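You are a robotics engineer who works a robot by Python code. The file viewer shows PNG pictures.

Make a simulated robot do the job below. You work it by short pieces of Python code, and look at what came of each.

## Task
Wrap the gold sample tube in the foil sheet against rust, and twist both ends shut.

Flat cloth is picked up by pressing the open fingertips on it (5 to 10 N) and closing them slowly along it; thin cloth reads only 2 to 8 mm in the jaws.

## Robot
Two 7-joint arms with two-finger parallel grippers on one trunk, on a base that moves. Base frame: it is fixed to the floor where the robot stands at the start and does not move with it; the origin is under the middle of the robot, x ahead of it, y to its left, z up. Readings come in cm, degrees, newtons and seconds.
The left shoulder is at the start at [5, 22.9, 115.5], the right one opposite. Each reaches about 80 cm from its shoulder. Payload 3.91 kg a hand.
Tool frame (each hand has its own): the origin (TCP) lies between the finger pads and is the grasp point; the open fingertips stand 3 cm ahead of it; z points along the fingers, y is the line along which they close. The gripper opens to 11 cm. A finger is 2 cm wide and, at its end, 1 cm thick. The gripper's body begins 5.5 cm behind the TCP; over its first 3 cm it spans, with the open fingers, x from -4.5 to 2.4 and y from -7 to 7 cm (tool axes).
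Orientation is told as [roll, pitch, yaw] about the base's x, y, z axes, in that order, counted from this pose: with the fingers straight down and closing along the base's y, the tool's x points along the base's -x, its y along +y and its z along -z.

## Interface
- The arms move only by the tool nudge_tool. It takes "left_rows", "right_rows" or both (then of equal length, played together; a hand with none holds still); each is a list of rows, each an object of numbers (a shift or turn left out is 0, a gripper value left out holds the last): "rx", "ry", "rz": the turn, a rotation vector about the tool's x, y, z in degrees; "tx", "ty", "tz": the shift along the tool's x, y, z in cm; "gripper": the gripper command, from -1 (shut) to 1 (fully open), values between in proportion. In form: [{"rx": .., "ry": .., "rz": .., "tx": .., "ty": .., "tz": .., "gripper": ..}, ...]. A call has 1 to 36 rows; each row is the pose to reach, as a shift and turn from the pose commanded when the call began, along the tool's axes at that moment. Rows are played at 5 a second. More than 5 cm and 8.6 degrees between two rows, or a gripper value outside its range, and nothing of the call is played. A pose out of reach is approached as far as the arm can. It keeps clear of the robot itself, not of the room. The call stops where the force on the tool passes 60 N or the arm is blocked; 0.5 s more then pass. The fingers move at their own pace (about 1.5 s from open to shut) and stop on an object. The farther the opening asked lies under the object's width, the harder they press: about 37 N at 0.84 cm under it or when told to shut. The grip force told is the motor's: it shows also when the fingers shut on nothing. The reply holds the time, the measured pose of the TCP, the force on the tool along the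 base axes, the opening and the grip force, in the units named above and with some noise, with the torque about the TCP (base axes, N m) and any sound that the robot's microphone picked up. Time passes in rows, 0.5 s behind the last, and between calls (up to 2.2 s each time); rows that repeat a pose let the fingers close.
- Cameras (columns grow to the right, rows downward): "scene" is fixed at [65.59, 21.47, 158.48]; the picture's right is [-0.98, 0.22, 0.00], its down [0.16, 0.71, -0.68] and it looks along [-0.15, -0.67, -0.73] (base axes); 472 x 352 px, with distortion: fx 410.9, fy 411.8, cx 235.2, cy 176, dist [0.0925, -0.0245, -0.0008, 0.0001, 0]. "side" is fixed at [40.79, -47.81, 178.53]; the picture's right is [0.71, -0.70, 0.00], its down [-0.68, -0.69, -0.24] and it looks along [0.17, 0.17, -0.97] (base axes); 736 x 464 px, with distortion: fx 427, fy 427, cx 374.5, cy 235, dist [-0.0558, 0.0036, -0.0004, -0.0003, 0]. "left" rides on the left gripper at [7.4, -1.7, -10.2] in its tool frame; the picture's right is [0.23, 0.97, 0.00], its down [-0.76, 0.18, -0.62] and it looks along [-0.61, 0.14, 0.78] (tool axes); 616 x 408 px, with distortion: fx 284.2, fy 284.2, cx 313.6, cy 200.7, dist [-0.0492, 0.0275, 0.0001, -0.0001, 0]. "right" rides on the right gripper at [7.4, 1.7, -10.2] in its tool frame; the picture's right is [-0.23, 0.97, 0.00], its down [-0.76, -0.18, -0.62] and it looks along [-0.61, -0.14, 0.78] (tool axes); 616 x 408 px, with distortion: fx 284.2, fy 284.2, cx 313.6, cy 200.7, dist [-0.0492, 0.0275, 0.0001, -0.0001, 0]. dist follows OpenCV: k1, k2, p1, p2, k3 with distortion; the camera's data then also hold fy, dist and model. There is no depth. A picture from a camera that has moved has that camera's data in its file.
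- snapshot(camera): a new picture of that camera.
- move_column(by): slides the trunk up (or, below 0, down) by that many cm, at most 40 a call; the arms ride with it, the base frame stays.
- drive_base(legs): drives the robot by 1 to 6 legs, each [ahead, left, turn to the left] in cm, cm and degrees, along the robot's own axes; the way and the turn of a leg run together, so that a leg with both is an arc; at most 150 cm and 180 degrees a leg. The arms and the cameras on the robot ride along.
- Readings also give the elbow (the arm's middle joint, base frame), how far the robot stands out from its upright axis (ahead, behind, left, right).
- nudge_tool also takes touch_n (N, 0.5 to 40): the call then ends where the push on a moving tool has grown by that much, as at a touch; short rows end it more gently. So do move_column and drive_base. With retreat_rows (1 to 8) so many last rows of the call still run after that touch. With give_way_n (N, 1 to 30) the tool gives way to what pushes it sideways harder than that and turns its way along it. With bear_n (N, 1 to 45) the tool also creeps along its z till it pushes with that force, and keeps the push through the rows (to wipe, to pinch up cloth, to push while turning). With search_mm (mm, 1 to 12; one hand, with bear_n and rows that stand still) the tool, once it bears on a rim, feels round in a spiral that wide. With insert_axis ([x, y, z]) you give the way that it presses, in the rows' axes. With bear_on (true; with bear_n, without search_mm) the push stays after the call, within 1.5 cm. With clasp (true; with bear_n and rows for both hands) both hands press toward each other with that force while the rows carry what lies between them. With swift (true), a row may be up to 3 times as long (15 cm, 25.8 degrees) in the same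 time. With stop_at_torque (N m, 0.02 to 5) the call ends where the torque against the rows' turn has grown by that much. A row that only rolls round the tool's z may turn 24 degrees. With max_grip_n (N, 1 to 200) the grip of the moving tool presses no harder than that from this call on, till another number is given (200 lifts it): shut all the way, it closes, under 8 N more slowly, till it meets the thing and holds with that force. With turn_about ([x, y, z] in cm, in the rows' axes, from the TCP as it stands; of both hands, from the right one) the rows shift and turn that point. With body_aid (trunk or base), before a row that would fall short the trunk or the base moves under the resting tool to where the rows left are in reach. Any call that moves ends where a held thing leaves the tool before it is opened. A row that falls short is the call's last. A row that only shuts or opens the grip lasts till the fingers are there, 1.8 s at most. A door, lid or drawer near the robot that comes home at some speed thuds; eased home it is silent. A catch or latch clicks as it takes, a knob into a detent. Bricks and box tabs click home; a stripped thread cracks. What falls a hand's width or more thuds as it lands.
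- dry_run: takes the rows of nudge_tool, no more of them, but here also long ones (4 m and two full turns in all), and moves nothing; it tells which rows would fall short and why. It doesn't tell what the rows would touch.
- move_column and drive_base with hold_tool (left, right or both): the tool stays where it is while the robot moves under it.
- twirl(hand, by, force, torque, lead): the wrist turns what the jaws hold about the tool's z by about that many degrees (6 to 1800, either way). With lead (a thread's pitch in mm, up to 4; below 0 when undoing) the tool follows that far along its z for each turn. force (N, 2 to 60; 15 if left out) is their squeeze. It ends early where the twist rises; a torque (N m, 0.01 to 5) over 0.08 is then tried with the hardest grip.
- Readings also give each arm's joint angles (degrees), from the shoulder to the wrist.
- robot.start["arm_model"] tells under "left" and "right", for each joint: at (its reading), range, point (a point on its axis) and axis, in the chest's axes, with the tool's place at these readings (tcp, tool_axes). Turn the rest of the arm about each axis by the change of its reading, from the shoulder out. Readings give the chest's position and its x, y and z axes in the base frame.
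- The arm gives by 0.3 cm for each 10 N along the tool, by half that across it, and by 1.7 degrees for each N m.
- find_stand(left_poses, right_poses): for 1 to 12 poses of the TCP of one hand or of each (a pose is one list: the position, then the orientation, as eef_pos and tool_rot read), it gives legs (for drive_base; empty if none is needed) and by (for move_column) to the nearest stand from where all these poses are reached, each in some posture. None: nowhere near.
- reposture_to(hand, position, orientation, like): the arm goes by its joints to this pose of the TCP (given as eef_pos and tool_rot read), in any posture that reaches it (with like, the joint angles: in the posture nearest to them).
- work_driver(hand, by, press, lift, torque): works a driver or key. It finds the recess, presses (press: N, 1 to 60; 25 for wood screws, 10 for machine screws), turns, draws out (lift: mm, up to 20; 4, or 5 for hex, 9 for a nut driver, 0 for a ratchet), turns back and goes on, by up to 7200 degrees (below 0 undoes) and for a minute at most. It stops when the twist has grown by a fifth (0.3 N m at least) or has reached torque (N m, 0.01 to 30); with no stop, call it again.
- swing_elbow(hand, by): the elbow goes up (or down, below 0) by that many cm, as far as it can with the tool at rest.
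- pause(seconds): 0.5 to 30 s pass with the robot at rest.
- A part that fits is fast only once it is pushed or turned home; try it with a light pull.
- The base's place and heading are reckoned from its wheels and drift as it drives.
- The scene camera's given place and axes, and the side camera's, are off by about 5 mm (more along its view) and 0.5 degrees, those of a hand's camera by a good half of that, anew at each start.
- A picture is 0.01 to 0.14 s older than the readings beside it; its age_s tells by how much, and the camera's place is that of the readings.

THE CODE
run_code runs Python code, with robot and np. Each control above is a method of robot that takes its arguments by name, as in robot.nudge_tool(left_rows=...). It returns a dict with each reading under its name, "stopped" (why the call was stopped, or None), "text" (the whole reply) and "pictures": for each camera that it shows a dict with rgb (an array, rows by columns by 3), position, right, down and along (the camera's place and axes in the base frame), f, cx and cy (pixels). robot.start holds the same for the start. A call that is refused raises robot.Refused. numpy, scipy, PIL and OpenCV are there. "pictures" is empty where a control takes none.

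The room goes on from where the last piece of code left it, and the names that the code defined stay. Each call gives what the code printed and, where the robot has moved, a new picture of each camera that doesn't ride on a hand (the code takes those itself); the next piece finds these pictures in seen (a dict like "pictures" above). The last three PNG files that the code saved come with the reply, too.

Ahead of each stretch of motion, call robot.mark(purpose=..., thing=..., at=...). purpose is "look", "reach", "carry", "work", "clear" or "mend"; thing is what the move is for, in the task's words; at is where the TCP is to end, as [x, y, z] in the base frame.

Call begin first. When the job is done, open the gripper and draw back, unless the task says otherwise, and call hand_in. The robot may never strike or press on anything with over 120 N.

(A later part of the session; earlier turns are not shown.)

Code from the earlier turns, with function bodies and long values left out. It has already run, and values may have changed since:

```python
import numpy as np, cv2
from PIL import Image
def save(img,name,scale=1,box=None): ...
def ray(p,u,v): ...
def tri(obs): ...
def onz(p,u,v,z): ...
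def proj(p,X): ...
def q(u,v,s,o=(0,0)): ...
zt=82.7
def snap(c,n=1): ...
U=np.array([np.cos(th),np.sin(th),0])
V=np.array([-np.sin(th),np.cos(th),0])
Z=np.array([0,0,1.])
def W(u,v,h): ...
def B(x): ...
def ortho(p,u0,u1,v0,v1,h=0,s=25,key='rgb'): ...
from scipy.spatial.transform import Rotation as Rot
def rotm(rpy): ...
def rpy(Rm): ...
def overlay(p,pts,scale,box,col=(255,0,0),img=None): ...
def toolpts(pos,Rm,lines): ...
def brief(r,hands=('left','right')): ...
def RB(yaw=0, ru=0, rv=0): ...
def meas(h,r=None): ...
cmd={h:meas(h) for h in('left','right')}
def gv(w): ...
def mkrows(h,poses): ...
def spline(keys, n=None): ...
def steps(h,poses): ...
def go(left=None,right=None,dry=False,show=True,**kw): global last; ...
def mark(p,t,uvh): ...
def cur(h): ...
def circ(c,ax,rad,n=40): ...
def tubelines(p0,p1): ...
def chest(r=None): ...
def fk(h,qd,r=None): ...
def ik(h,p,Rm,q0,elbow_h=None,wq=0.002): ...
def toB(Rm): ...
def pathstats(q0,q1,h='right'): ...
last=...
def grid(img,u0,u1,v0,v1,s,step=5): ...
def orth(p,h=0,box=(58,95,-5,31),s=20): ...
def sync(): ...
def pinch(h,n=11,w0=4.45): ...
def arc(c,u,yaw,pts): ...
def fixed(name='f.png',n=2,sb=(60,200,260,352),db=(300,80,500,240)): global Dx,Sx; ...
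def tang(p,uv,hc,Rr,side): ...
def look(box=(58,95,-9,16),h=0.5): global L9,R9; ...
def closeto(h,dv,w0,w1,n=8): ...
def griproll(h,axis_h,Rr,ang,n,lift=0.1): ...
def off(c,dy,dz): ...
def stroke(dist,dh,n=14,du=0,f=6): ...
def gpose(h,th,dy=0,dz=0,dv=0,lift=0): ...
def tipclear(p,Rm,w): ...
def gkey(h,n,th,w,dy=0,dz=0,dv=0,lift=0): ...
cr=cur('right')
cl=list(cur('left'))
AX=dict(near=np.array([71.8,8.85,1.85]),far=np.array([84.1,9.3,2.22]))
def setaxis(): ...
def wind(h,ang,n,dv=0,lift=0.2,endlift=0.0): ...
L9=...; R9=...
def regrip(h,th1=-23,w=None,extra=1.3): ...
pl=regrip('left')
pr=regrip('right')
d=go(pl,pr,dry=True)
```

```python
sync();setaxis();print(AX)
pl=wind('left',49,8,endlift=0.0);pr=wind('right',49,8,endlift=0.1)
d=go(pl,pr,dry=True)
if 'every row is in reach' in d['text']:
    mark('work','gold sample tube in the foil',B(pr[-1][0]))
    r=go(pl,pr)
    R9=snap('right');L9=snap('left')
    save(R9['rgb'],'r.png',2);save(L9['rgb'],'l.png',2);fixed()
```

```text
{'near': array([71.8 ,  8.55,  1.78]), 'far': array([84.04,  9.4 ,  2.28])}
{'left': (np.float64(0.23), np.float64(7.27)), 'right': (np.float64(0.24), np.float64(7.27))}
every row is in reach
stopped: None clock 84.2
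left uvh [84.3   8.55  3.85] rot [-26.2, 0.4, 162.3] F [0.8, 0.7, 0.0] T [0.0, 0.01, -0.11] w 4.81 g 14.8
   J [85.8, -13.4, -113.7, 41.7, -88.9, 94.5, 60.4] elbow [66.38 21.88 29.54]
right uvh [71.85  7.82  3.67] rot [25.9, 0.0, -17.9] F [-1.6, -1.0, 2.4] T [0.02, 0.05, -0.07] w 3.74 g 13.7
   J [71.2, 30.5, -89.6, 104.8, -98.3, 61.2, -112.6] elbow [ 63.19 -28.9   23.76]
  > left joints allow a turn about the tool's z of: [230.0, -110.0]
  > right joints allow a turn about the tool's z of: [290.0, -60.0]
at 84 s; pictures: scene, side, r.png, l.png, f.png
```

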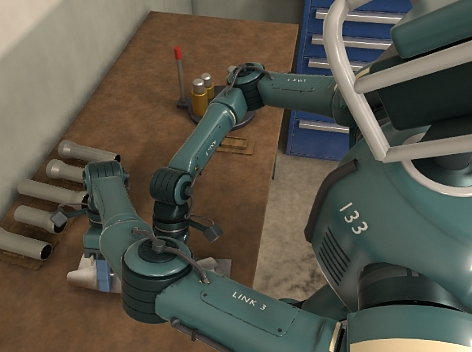

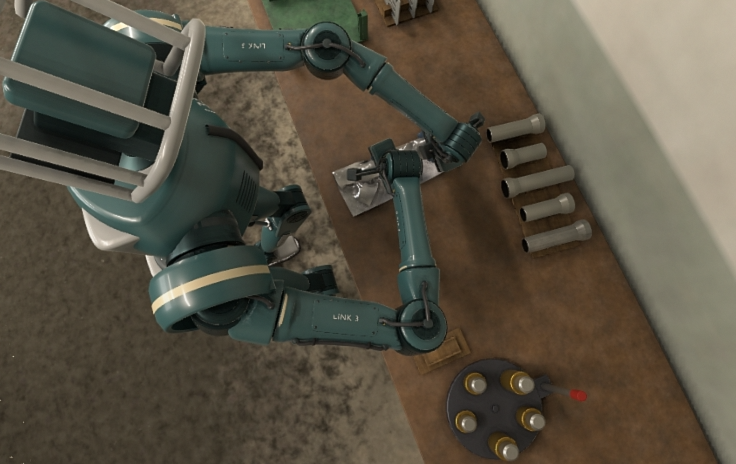

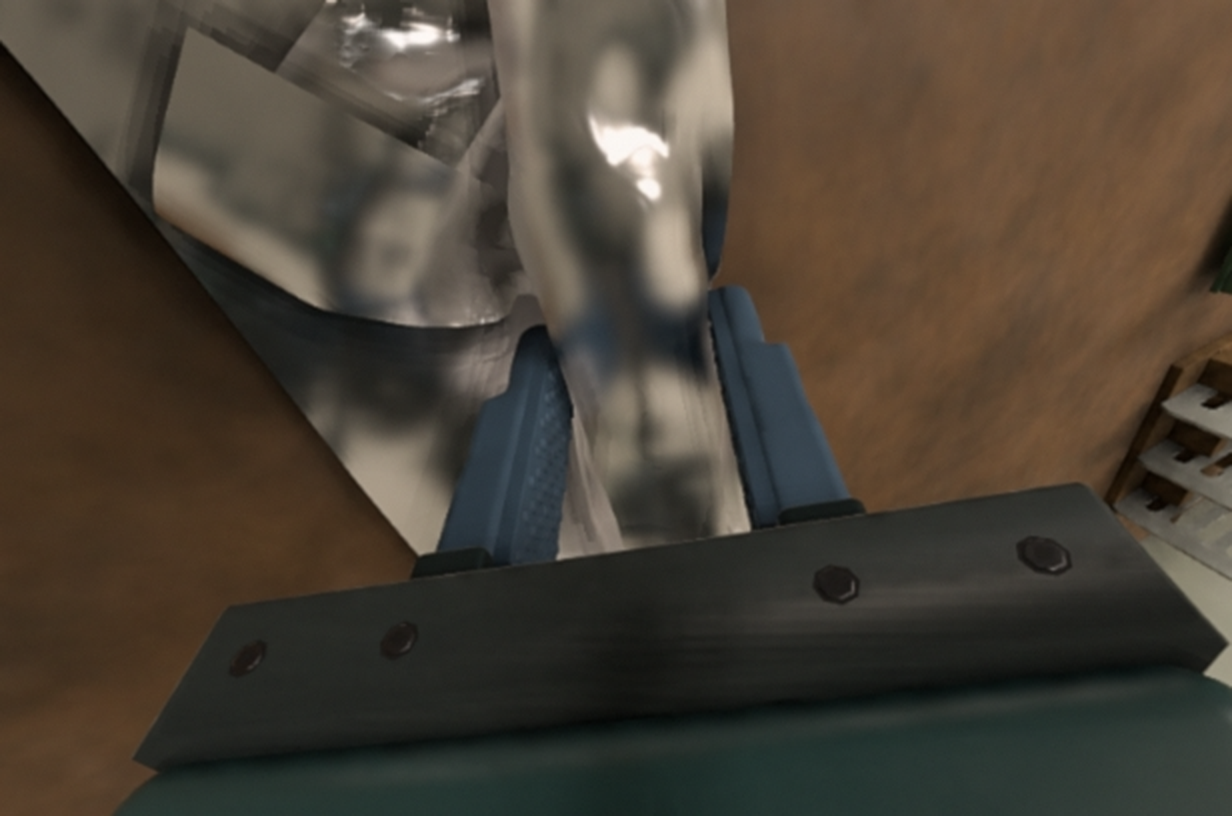

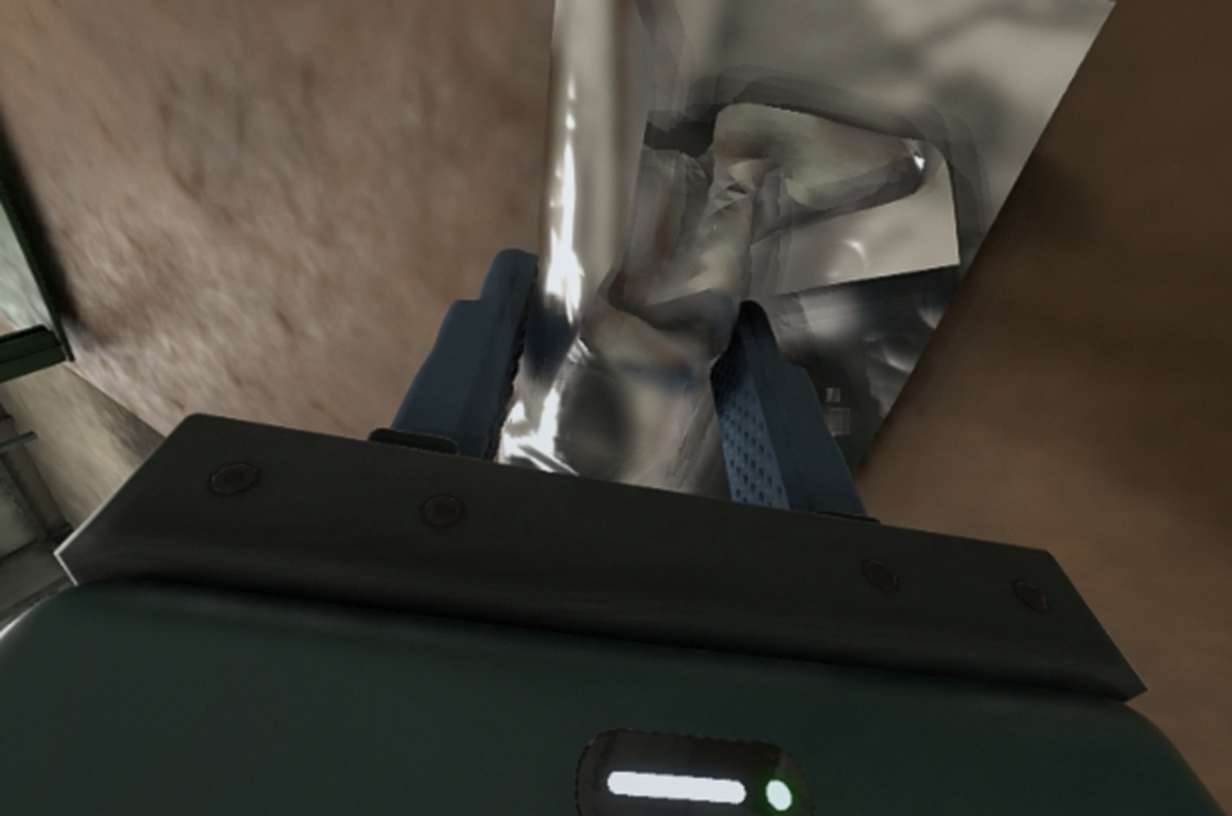

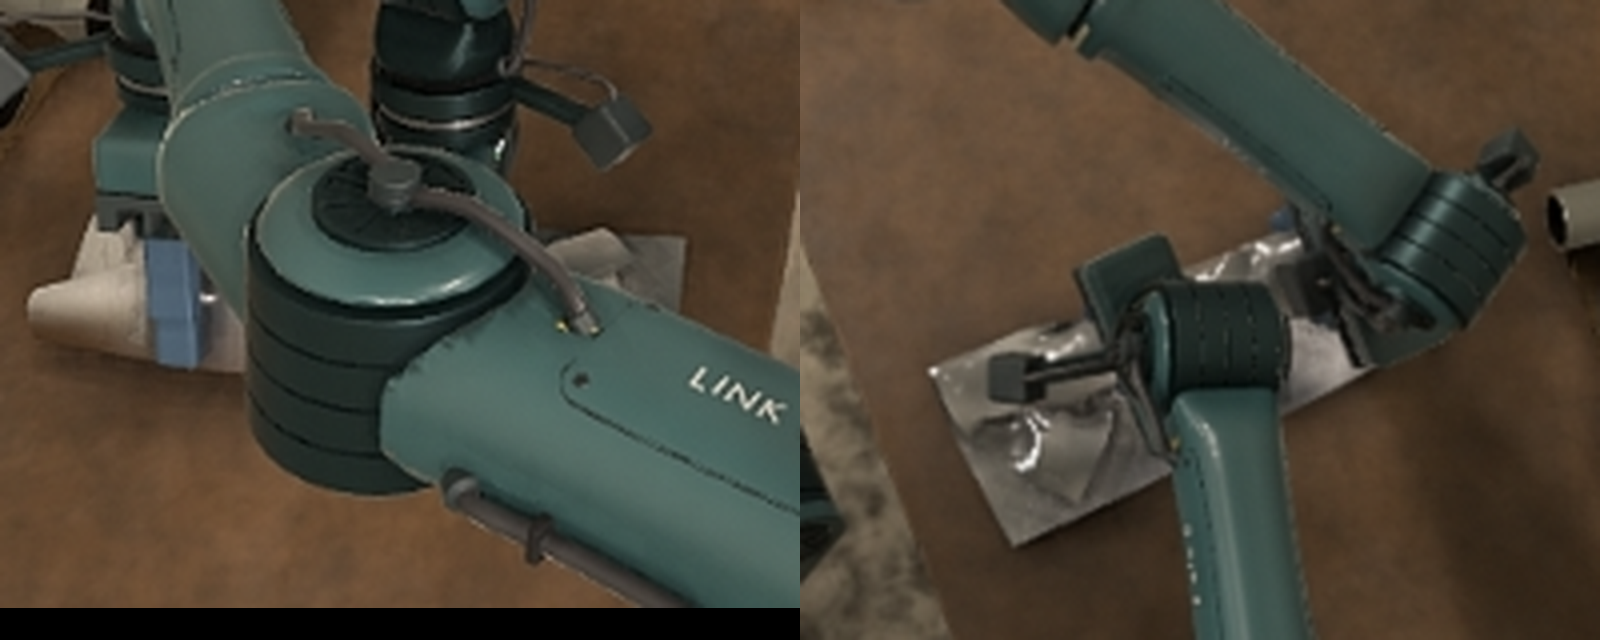

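```python
def gpose(h,th,dy=0,dz=0,dv=0,lift=0):
    a,b=W(*AX['near']),W(*AX['far']);ax=b-a;ax[2]=0;ax/=np.linalg.norm(ax)
    yaw=np.degrees(np.arctan2(ax@V,ax@U));side=np.cross(Z,ax)
    Pq=Rot.from_rotvec(side*np.radians(-2.0)).as_matrix()
    c=(a if h=='right' else b)+V*dv+Z*lift
    Q=Pq@Rot.from_rotvec(ax*np.radians(th)).as_matrix()
    d=1.9 if h=='right' else 1.8
    return c+Q@(Z*(d+dz)+side*dy),Q@RB(yaw+(180 if h=='left' else 0))
def regrip(h,th1=-23,w=None,extra=1.8):
    c=list(cur(h))
    if h=='left': c[3]%=360
    w=w or last[h+'_gripper_width']
    th0=c[4]
    ks=[(0,*c,w),gkey(h,2,th0-1,w+0.7*extra,0.35,0.2),gkey(h,3,th0-5,w+extra,0.45,0.35)]
    ks+=[gkey(h,6,0,w+extra,0,0.3),gkey(h,9,th1+3,w+extra*0.9,-0.35,0.35),gkey(h,11,th1,w+0.3,0,0)]
    p=spline(ks);p.append((*p[-1][:2],-1));return p
sync();setaxis();print(AX)
AX['near'][2]=1.85;AX['far'][2]=2.2
pl=regrip('left')
d=go(pl,None,dry=True)
if 'every row is in reach' in d['text']:
    mark('reach','gold sample tube in the foil',B(pl[-1][0]))
    r=go(pl,None)
    La=snap('left');Ra=snap('right')
    sync();pr=regrip('right')
    d=go(None,pr,dry=True)
    if 'every row is in reach' in d['text']:
        mark('reach','gold sample tube in the foil',B(pr[-1][0]))
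        r=go(None,pr);brief(r,['left'])
        Rb_=snap('right');Lb_=snap('left')
        Image.fromarray(np.vstack([np.hstack([Ra['rgb'],La['rgb']]),np.hstack([Rb_['rgb'],Lb_['rgb']])])).resize((1848,1224),Image.LANCZOS).save('ha.png');fixed('fa.png')
```

```text
{'near': array([71.78,  8.64,  1.96]), 'far': array([84.24,  9.34,  2.23])}
{'left': (np.float64(0.36), np.float64(7.71))}
every row is in reach
stopped: None clock 87.7
left uvh [84.08 10.03  3.83] rot [22.6, 1.8, 160.2] F [0.3, 2.4, 0.0] T [0.05, -0.05, -0.06] w 4.87 g 14.5
   J [80.7, 22.3, -97.7, 78.5, -85.0, 57.2, 55.6] elbow [65.69 41.13 28.17]
  > left joints allow a turn about the tool's z of: [220.0, -120.0]
{'right': (np.float64(0.36), np.float64(7.66))}
every row is in reach
stopped: None clock 90.9
right uvh [71.71  9.57  3.52] rot [-22.7, -2.1, -19.3] F [-0.5, -0.6, 0.8] T [-0.01, -0.03, -0.07] w 3.74 g 13.9
   J [82.6, -1.2, -104.0, 84.8, -100.6, 98.1, -95.1] elbow [ 67.43 -12.09  28.63]
  > right joints allow a turn about the tool's z of: [270.0, -70.0]
stopped: None clock 90.9
left uvh [84.03  9.97  3.93] rot [22.8, 1.7, 160.3] F [1.1, 0.5, 1.2] T [-0.01, -0.03, -0.02] w 4.85 g 13.5
   J [80.7, 22.2, -97.6, 78.4, -84.9, 57.1, 55.7] elbow [65.53 40.61 28.17]
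  > right joints allow a turn about the tool's z of: [270.0, -70.0]
at 91 s; pictures: scene, side, ha.png, fa.png
```

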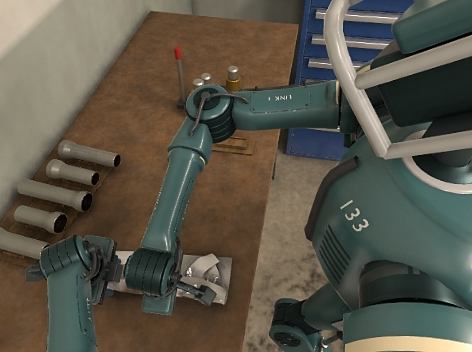

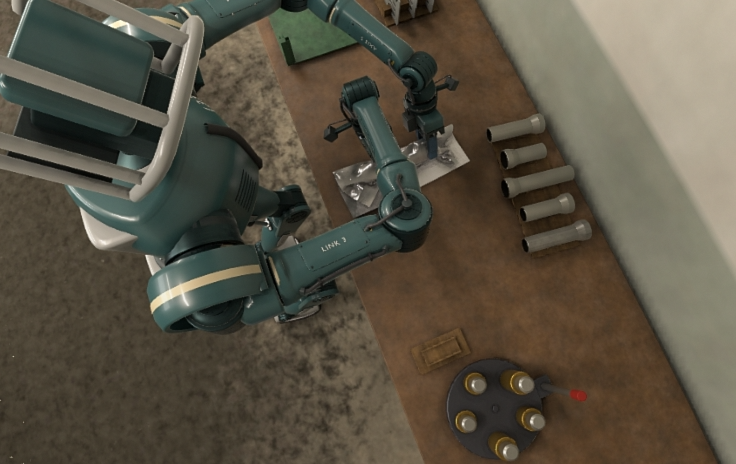

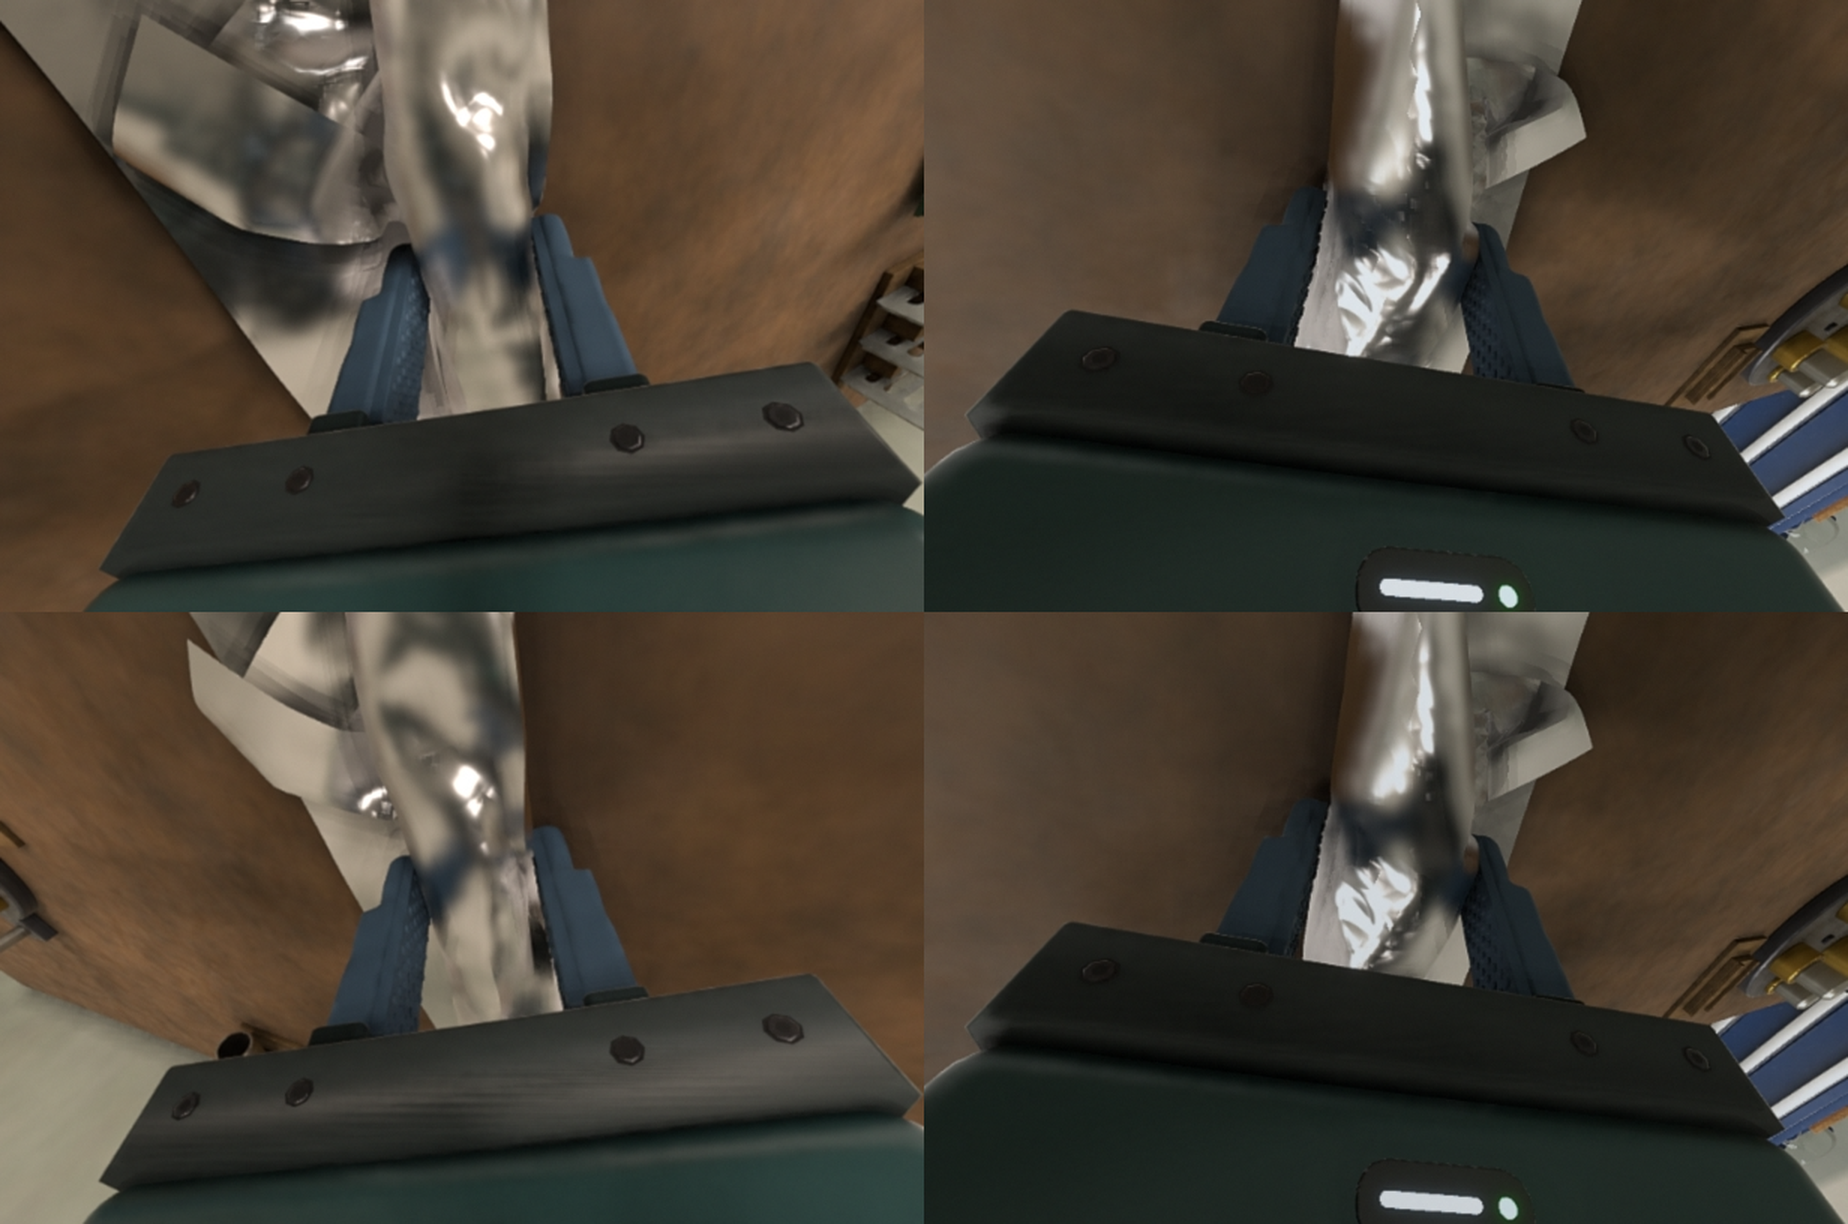

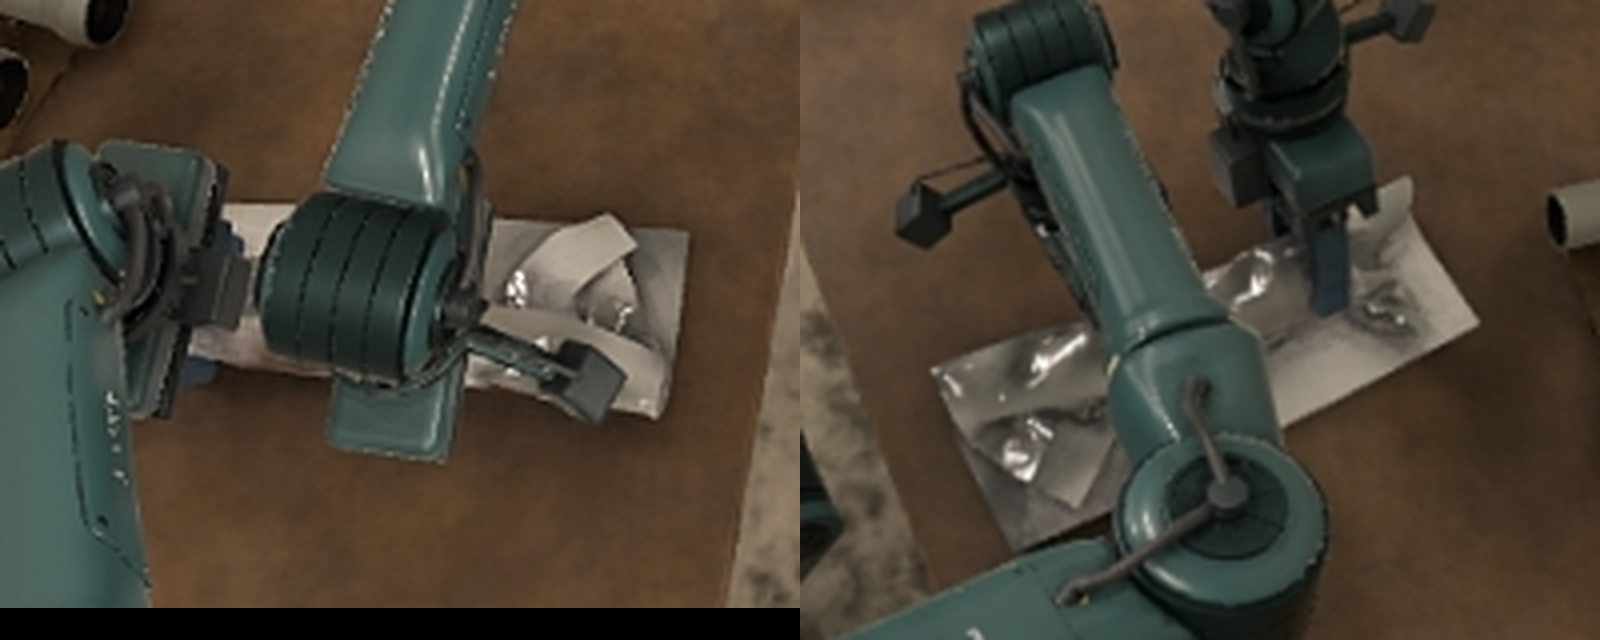

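```python
def setaxis2():
    setaxis();m=(AX['near'][2]+AX['far'][2])/2;dl=(AX['far'][0]-AX['near'][0])*np.tan(np.radians(2))/2
    AX['near'][2]=m-dl;AX['far'][2]=m+dl
sync();setaxis2();print(AX)
pl=wind('left',49,8,endlift=0.05);pr=wind('right',49,8,endlift=0.1)
d=go(pl,pr,dry=True)
if 'every row is in reach' in d['text']:
    mark('work','gold sample tube in the foil',B(pr[-1][0]))
    r=go(pl,pr)
    R9=snap('right');L9=snap('left')
    save(R9['rgb'],'r.png',2);save(L9['rgb'],'l.png',2);fixed()
```

```text
{'near': array([71.82,  8.84,  1.81]), 'far': array([84.12,  9.28,  2.23])}
{'left': (np.float64(0.23), np.float64(7.27)), 'right': (np.float64(0.24), np.float64(7.27))}
every row is in reach
stopped: None clock 93.1
left uvh [84.08  8.67  3.9 ] rot [-25.6, 2.7, 159.9] F [-0.8, 0.9, 0.0] T [-0.03, 0.03, -0.08] w 4.78 g 13.9
   J [86.6, -11.3, -114.2, 47.8, -91.0, 91.9, 62.9] elbow [66.47 23.19 30.48]
right uvh [71.74  7.94  3.52] rot [26.2, -3.0, -19.8] F [-0.9, -1.2, -1.1] T [-0.01, 0.1, -0.11] w 3.73 g 12.7
   J [70.7, 31.4, -90.9, 107.5, -104.0, 58.7, -108.1] elbow [ 62.95 -29.35  24.24]
  > left joints allow a turn about the tool's z of: [230.0, -110.0]
  > right joints allow a turn about the tool's z of: [310.0, -60.0]
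at 93 s; pictures: scene, side, r.png, l.png, f.png
```

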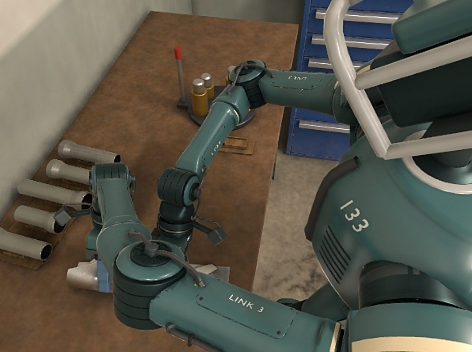

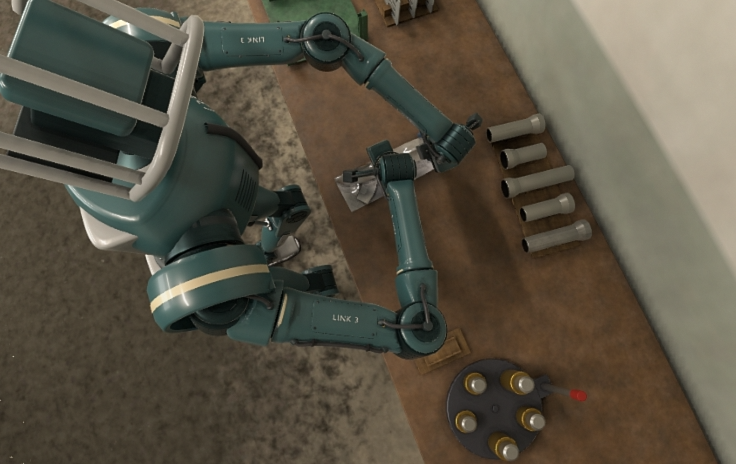

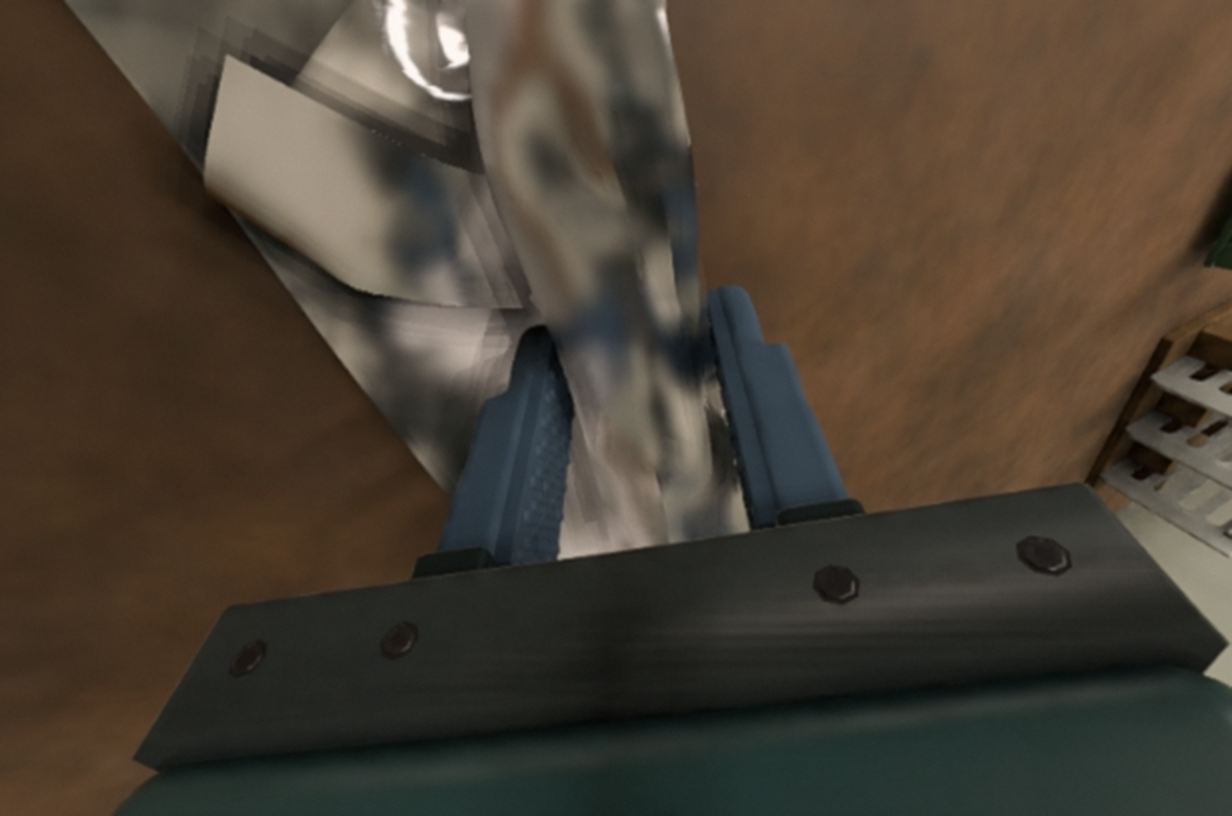

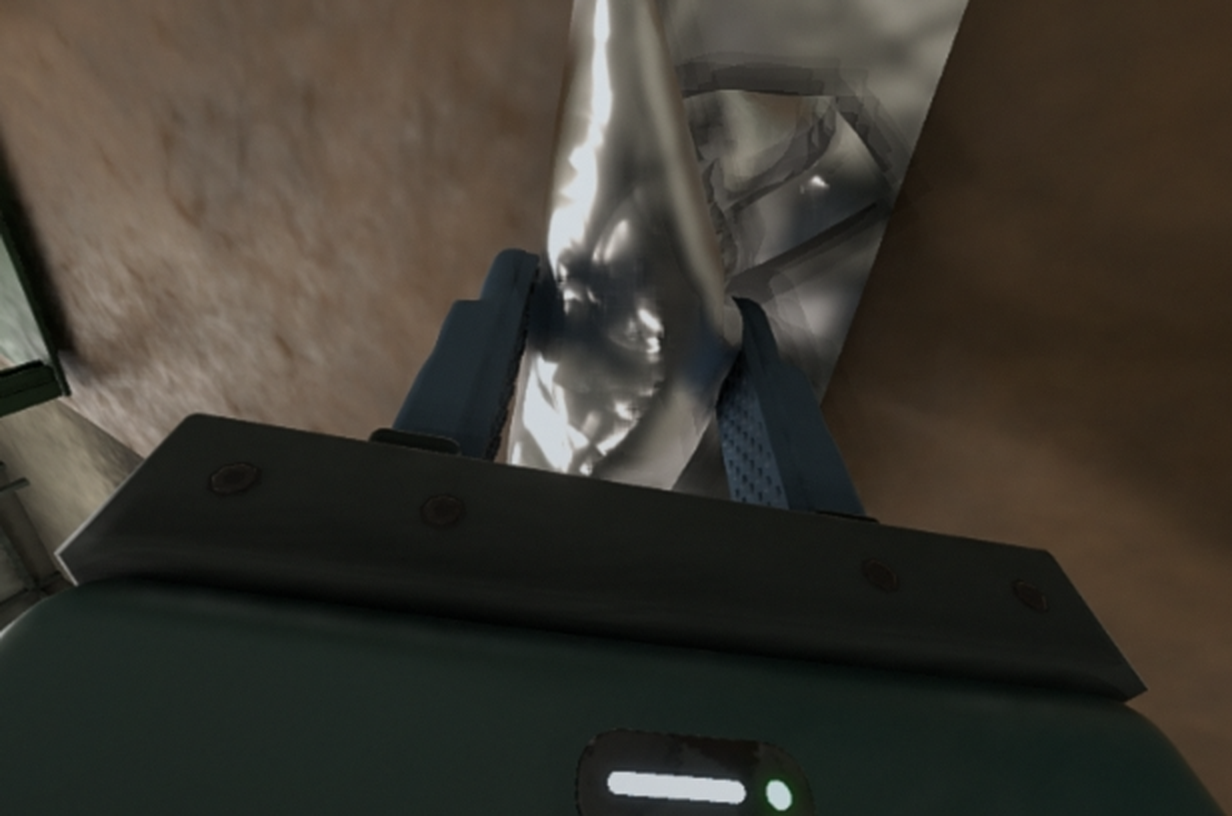

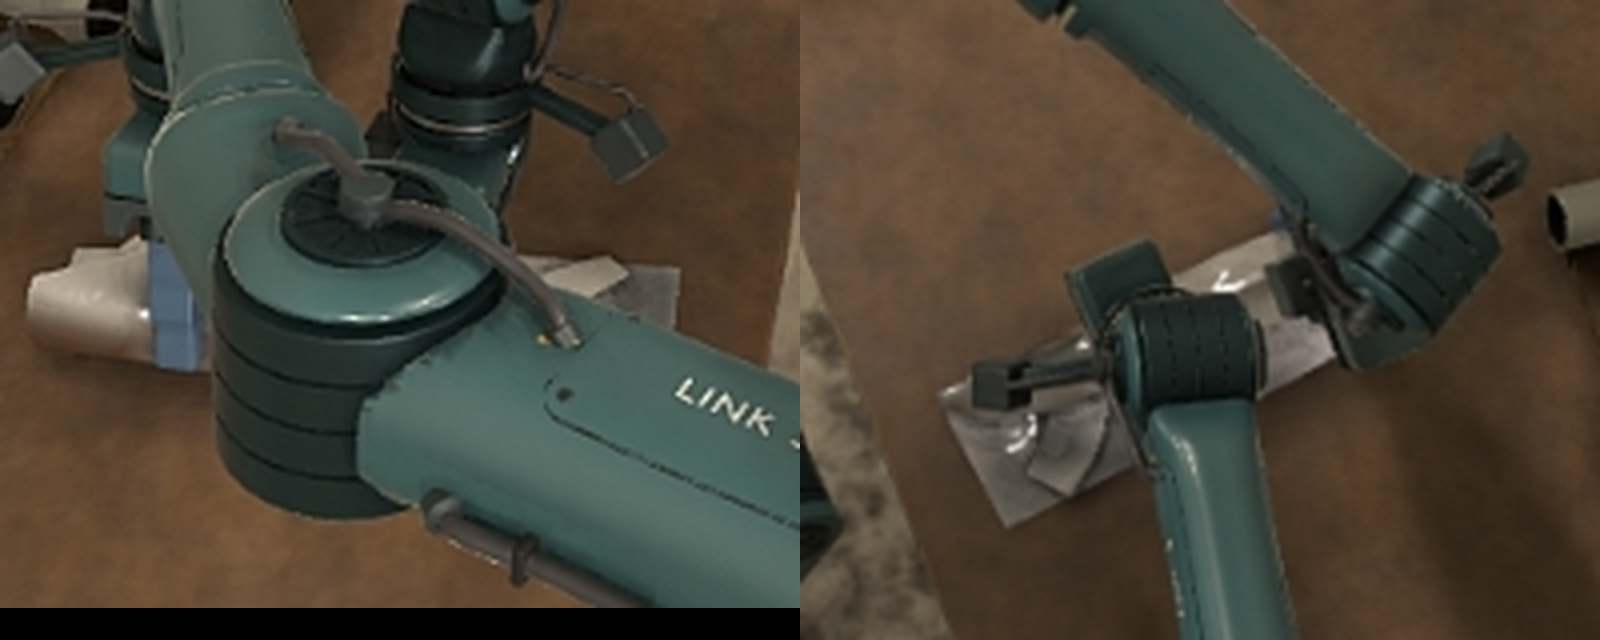

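```python
def edge(p,uvs): return [B(onz(p,*q(*uv,2),zt-0.1))[:2] for uv in uvs]
print('E1',edge(R9,[(65,0),(445,490)]),edge(L9,[(968,0),(822,395)]))
def cycle(ang=49):
    sync();setaxis()
    AX['near'][2]=1.85;AX['far'][2]=2.2
    pl=regrip('left');pr=regrip('right')
    mark('reach','gold sample tube in the foil',B(pl[-1][0]))
    r=go(pl,None,show=False);assert not r['stopped'],r['text']
    sync();pr=regrip('right')
    mark('reach','gold sample tube in the foil',B(pr[-1][0]))
    r=go(None,pr,show=False);assert not r['stopped'],r['text']
    brief(r)
    assert 4.5<r['left_gripper_width']<5.4 and 3.5<r['right_gripper_width']<4.3
    sync();setaxis2()
    pl=wind('left',ang,8,endlift=0.05,dv=9.35-AX['far'][1]);pr=wind('right',ang,8,endlift=0.1,dv=9.35-AX['far'][1])
    mark('work','gold sample tube in the foil',B(pr[-1][0]))
    return go(pl,pr)
r=cycle()
R9=snap('right');L9=snap('left')
save(R9['rgb'],'r.png',2);save(L9['rgb'],'l.png',2);fixed()
```

```text
E1 [array([63.49,  1.55]), array([75.67,  2.98])] [array([92.75,  6.08]), array([84.  ,  4.52])]
stopped: None clock 99.9
left uvh [84.13  9.97  3.85] rot [22.5, 2.1, 160.3] F [-0.2, 1.4, 0.3] T [-0.06, -0.06, -0.06] w 4.79 g 13.0
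   J [81.6, 22.0, -98.7, 78.7, -84.7, 56.7, 56.2] elbow [65.93 40.89 28.28]
right uvh [71.6   9.74  3.63] rot [-23.0, -2.4, -19.5] F [0.2, -1.9, 0.6] T [-0.02, -0.04, -0.12] w 3.69 g 14.8
   J [83.2, -1.8, -104.1, 84.6, -100.0, 98.3, -94.5] elbow [ 67.75 -11.94  28.78]
  > right joints allow a turn about the tool's z of: [270.0, -70.0]
stopped: None clock 101.8
left uvh [84.2   8.61  4.01] rot [-26.1, 3.3, 159.6] F [1.6, 2.6, -0.2] T [0.04, -0.01, -0.11] w 4.78 g 12.2
   J [87.4, -11.4, -115.0, 48.3, -90.4, 91.7, 63.4] elbow [66.85 23.02 30.69]
right uvh [71.79  8.04  3.69] rot [26.2, -3.6, -20.5] F [-1.7, -1.9, -1.7] T [-0.03, 0.12, -0.13] w 3.7 g 14.3
   J [71.5, 31.2, -91.4, 108.0, -104.7, 58.5, -106.4] elbow [ 62.95 -28.97  24.23]
  > left joints allow a turn about the tool's z of: [230.0, -110.0]
  > right joints allow a turn about the tool's z of: [310.0, -70.0]
at 102 s; pictures: scene, side, r.png, l.png, f.png
```

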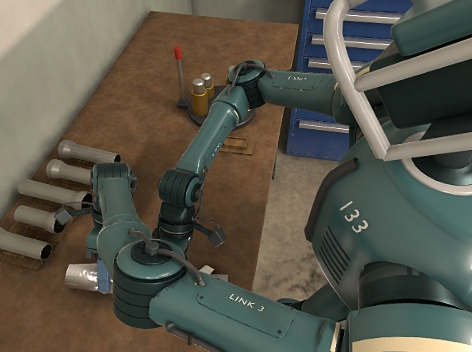

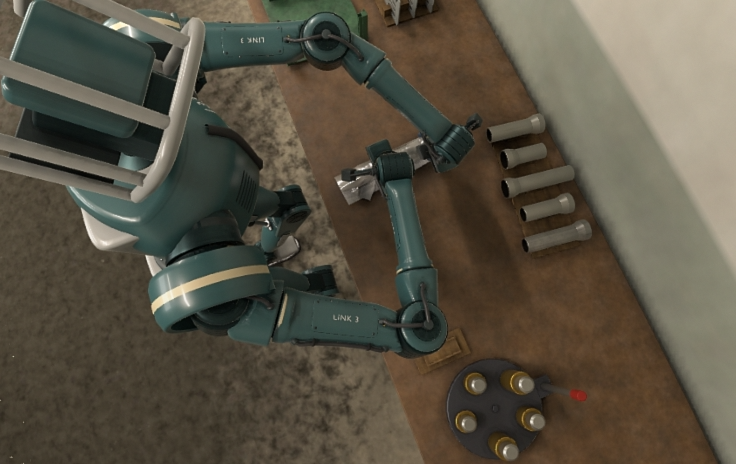

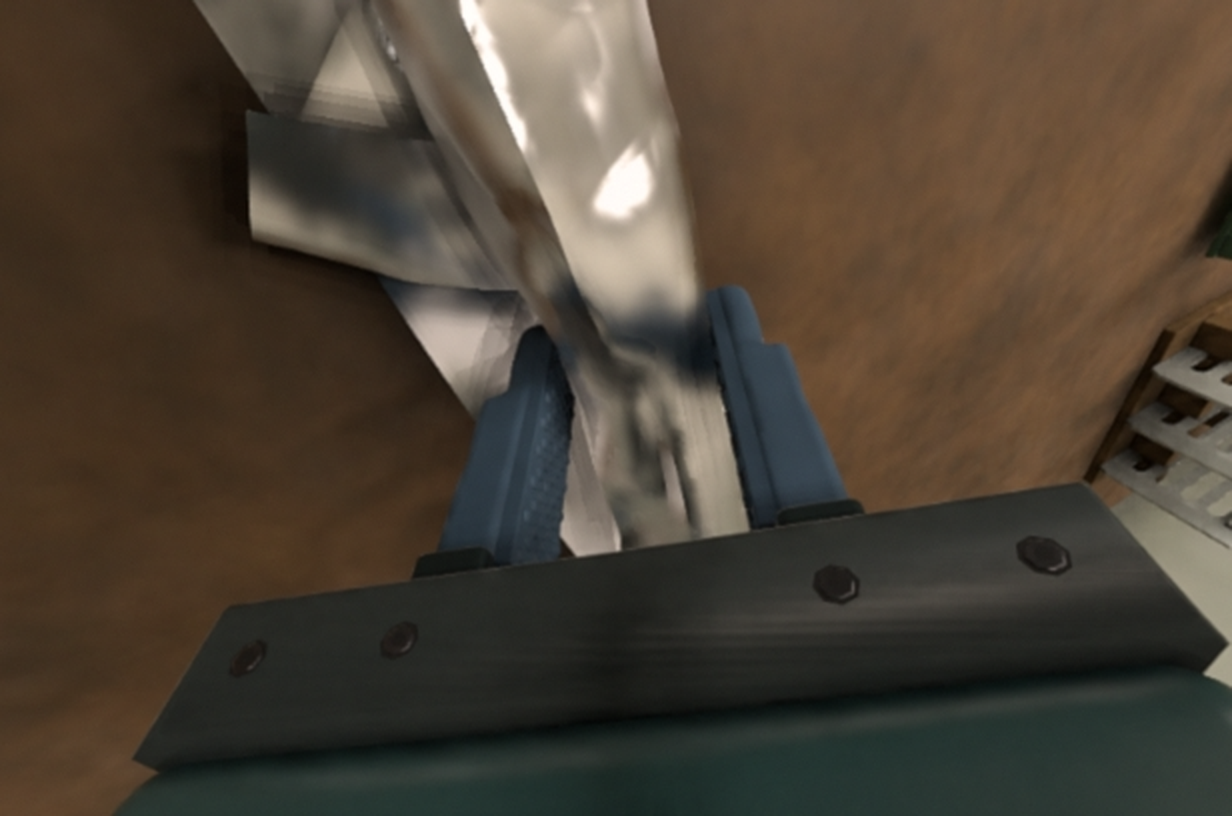

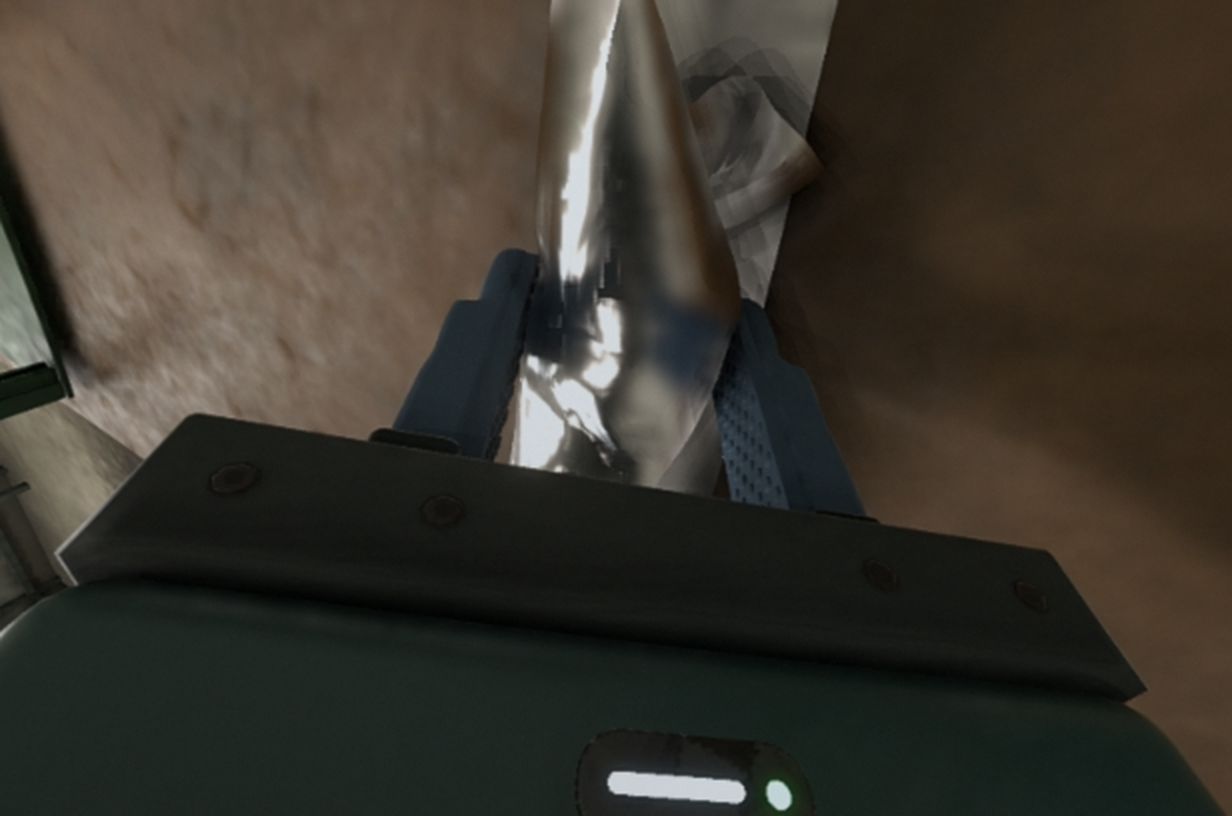

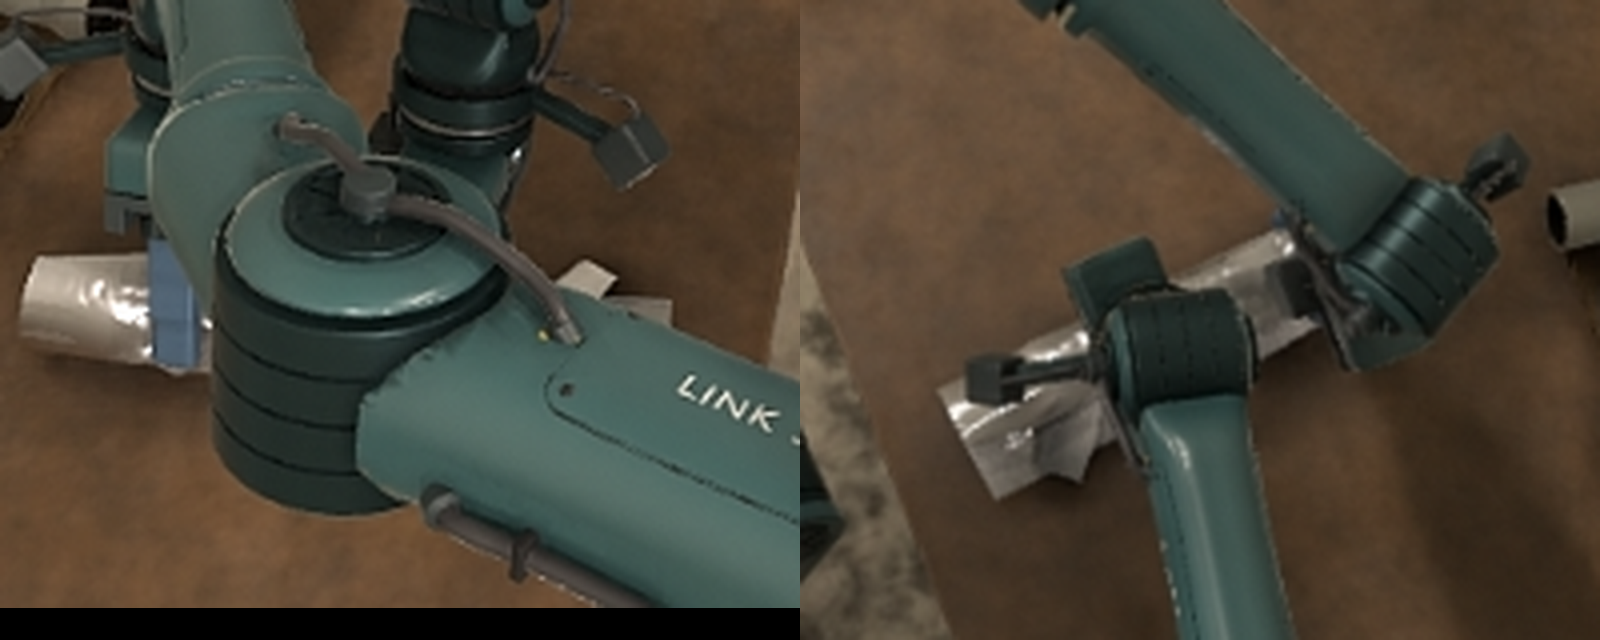

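```python
print('E1',edge(R9,[(195,0),(472,415)]),edge(L9,[(837,0),(765,305)]))
r=cycle()
R9=snap('right');L9=snap('left')
save(R9['rgb'],'r.png',2);save(L9['rgb'],'l.png',2);fixed()
```

```text
E1 [array([63.66,  3.41]), array([73.53,  4.66])] [array([92.18,  8.3 ]), array([85.65,  6.88])]
stopped: None clock 108.2
left uvh [84.22 10.14  3.74] rot [22.9, 2.3, 159.6] F [0.1, 1.1, -0.2] T [0.01, 0.05, -0.02] w 4.77 g 13.0
   J [80.9, 22.4, -97.6, 78.8, -85.1, 56.9, 55.1] elbow [65.73 40.86 27.88]
right uvh [71.63  9.73  3.63] rot [-22.7, -2.4, -19.9] F [0.8, -1.0, 1.0] T [-0.01, -0.07, -0.06] w 3.72 g 14.2
   J [83.5, -1.6, -104.2, 84.9, -99.5, 97.9, -94.0] elbow [ 67.78 -11.98  28.94]
  > right joints allow a turn about the tool's z of: [270.0, -70.0]
stopped: None clock 110.7
left uvh [84.27  8.73  3.75] rot [-26.2, 2.3, 159.2] F [-0.9, -0.4, 2.1] T [-0.05, 0.06, 0.05] w 4.77 g 13.3
   J [87.6, -11.9, -115.8, 47.3, -89.0, 91.8, 61.7] elbow [66.68 22.94 30.72]
right uvh [71.57  8.03  3.51] rot [26.5, -3.0, -20.7] F [1.0, -1.0, 1.5] T [0.0, -0.02, 0.0] w 3.71 g 13.8
   J [71.7, 31.6, -91.3, 108.3, -103.9, 58.4, -106.5] elbow [ 62.83 -29.27  23.8 ]
  > left joints allow a turn about the tool's z of: [230.0, -110.0]
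  > right joints allow a turn about the tool's z of: [310.0, -70.0]
at 111 s; pictures: scene, side, r.png, l.png, f.png
```

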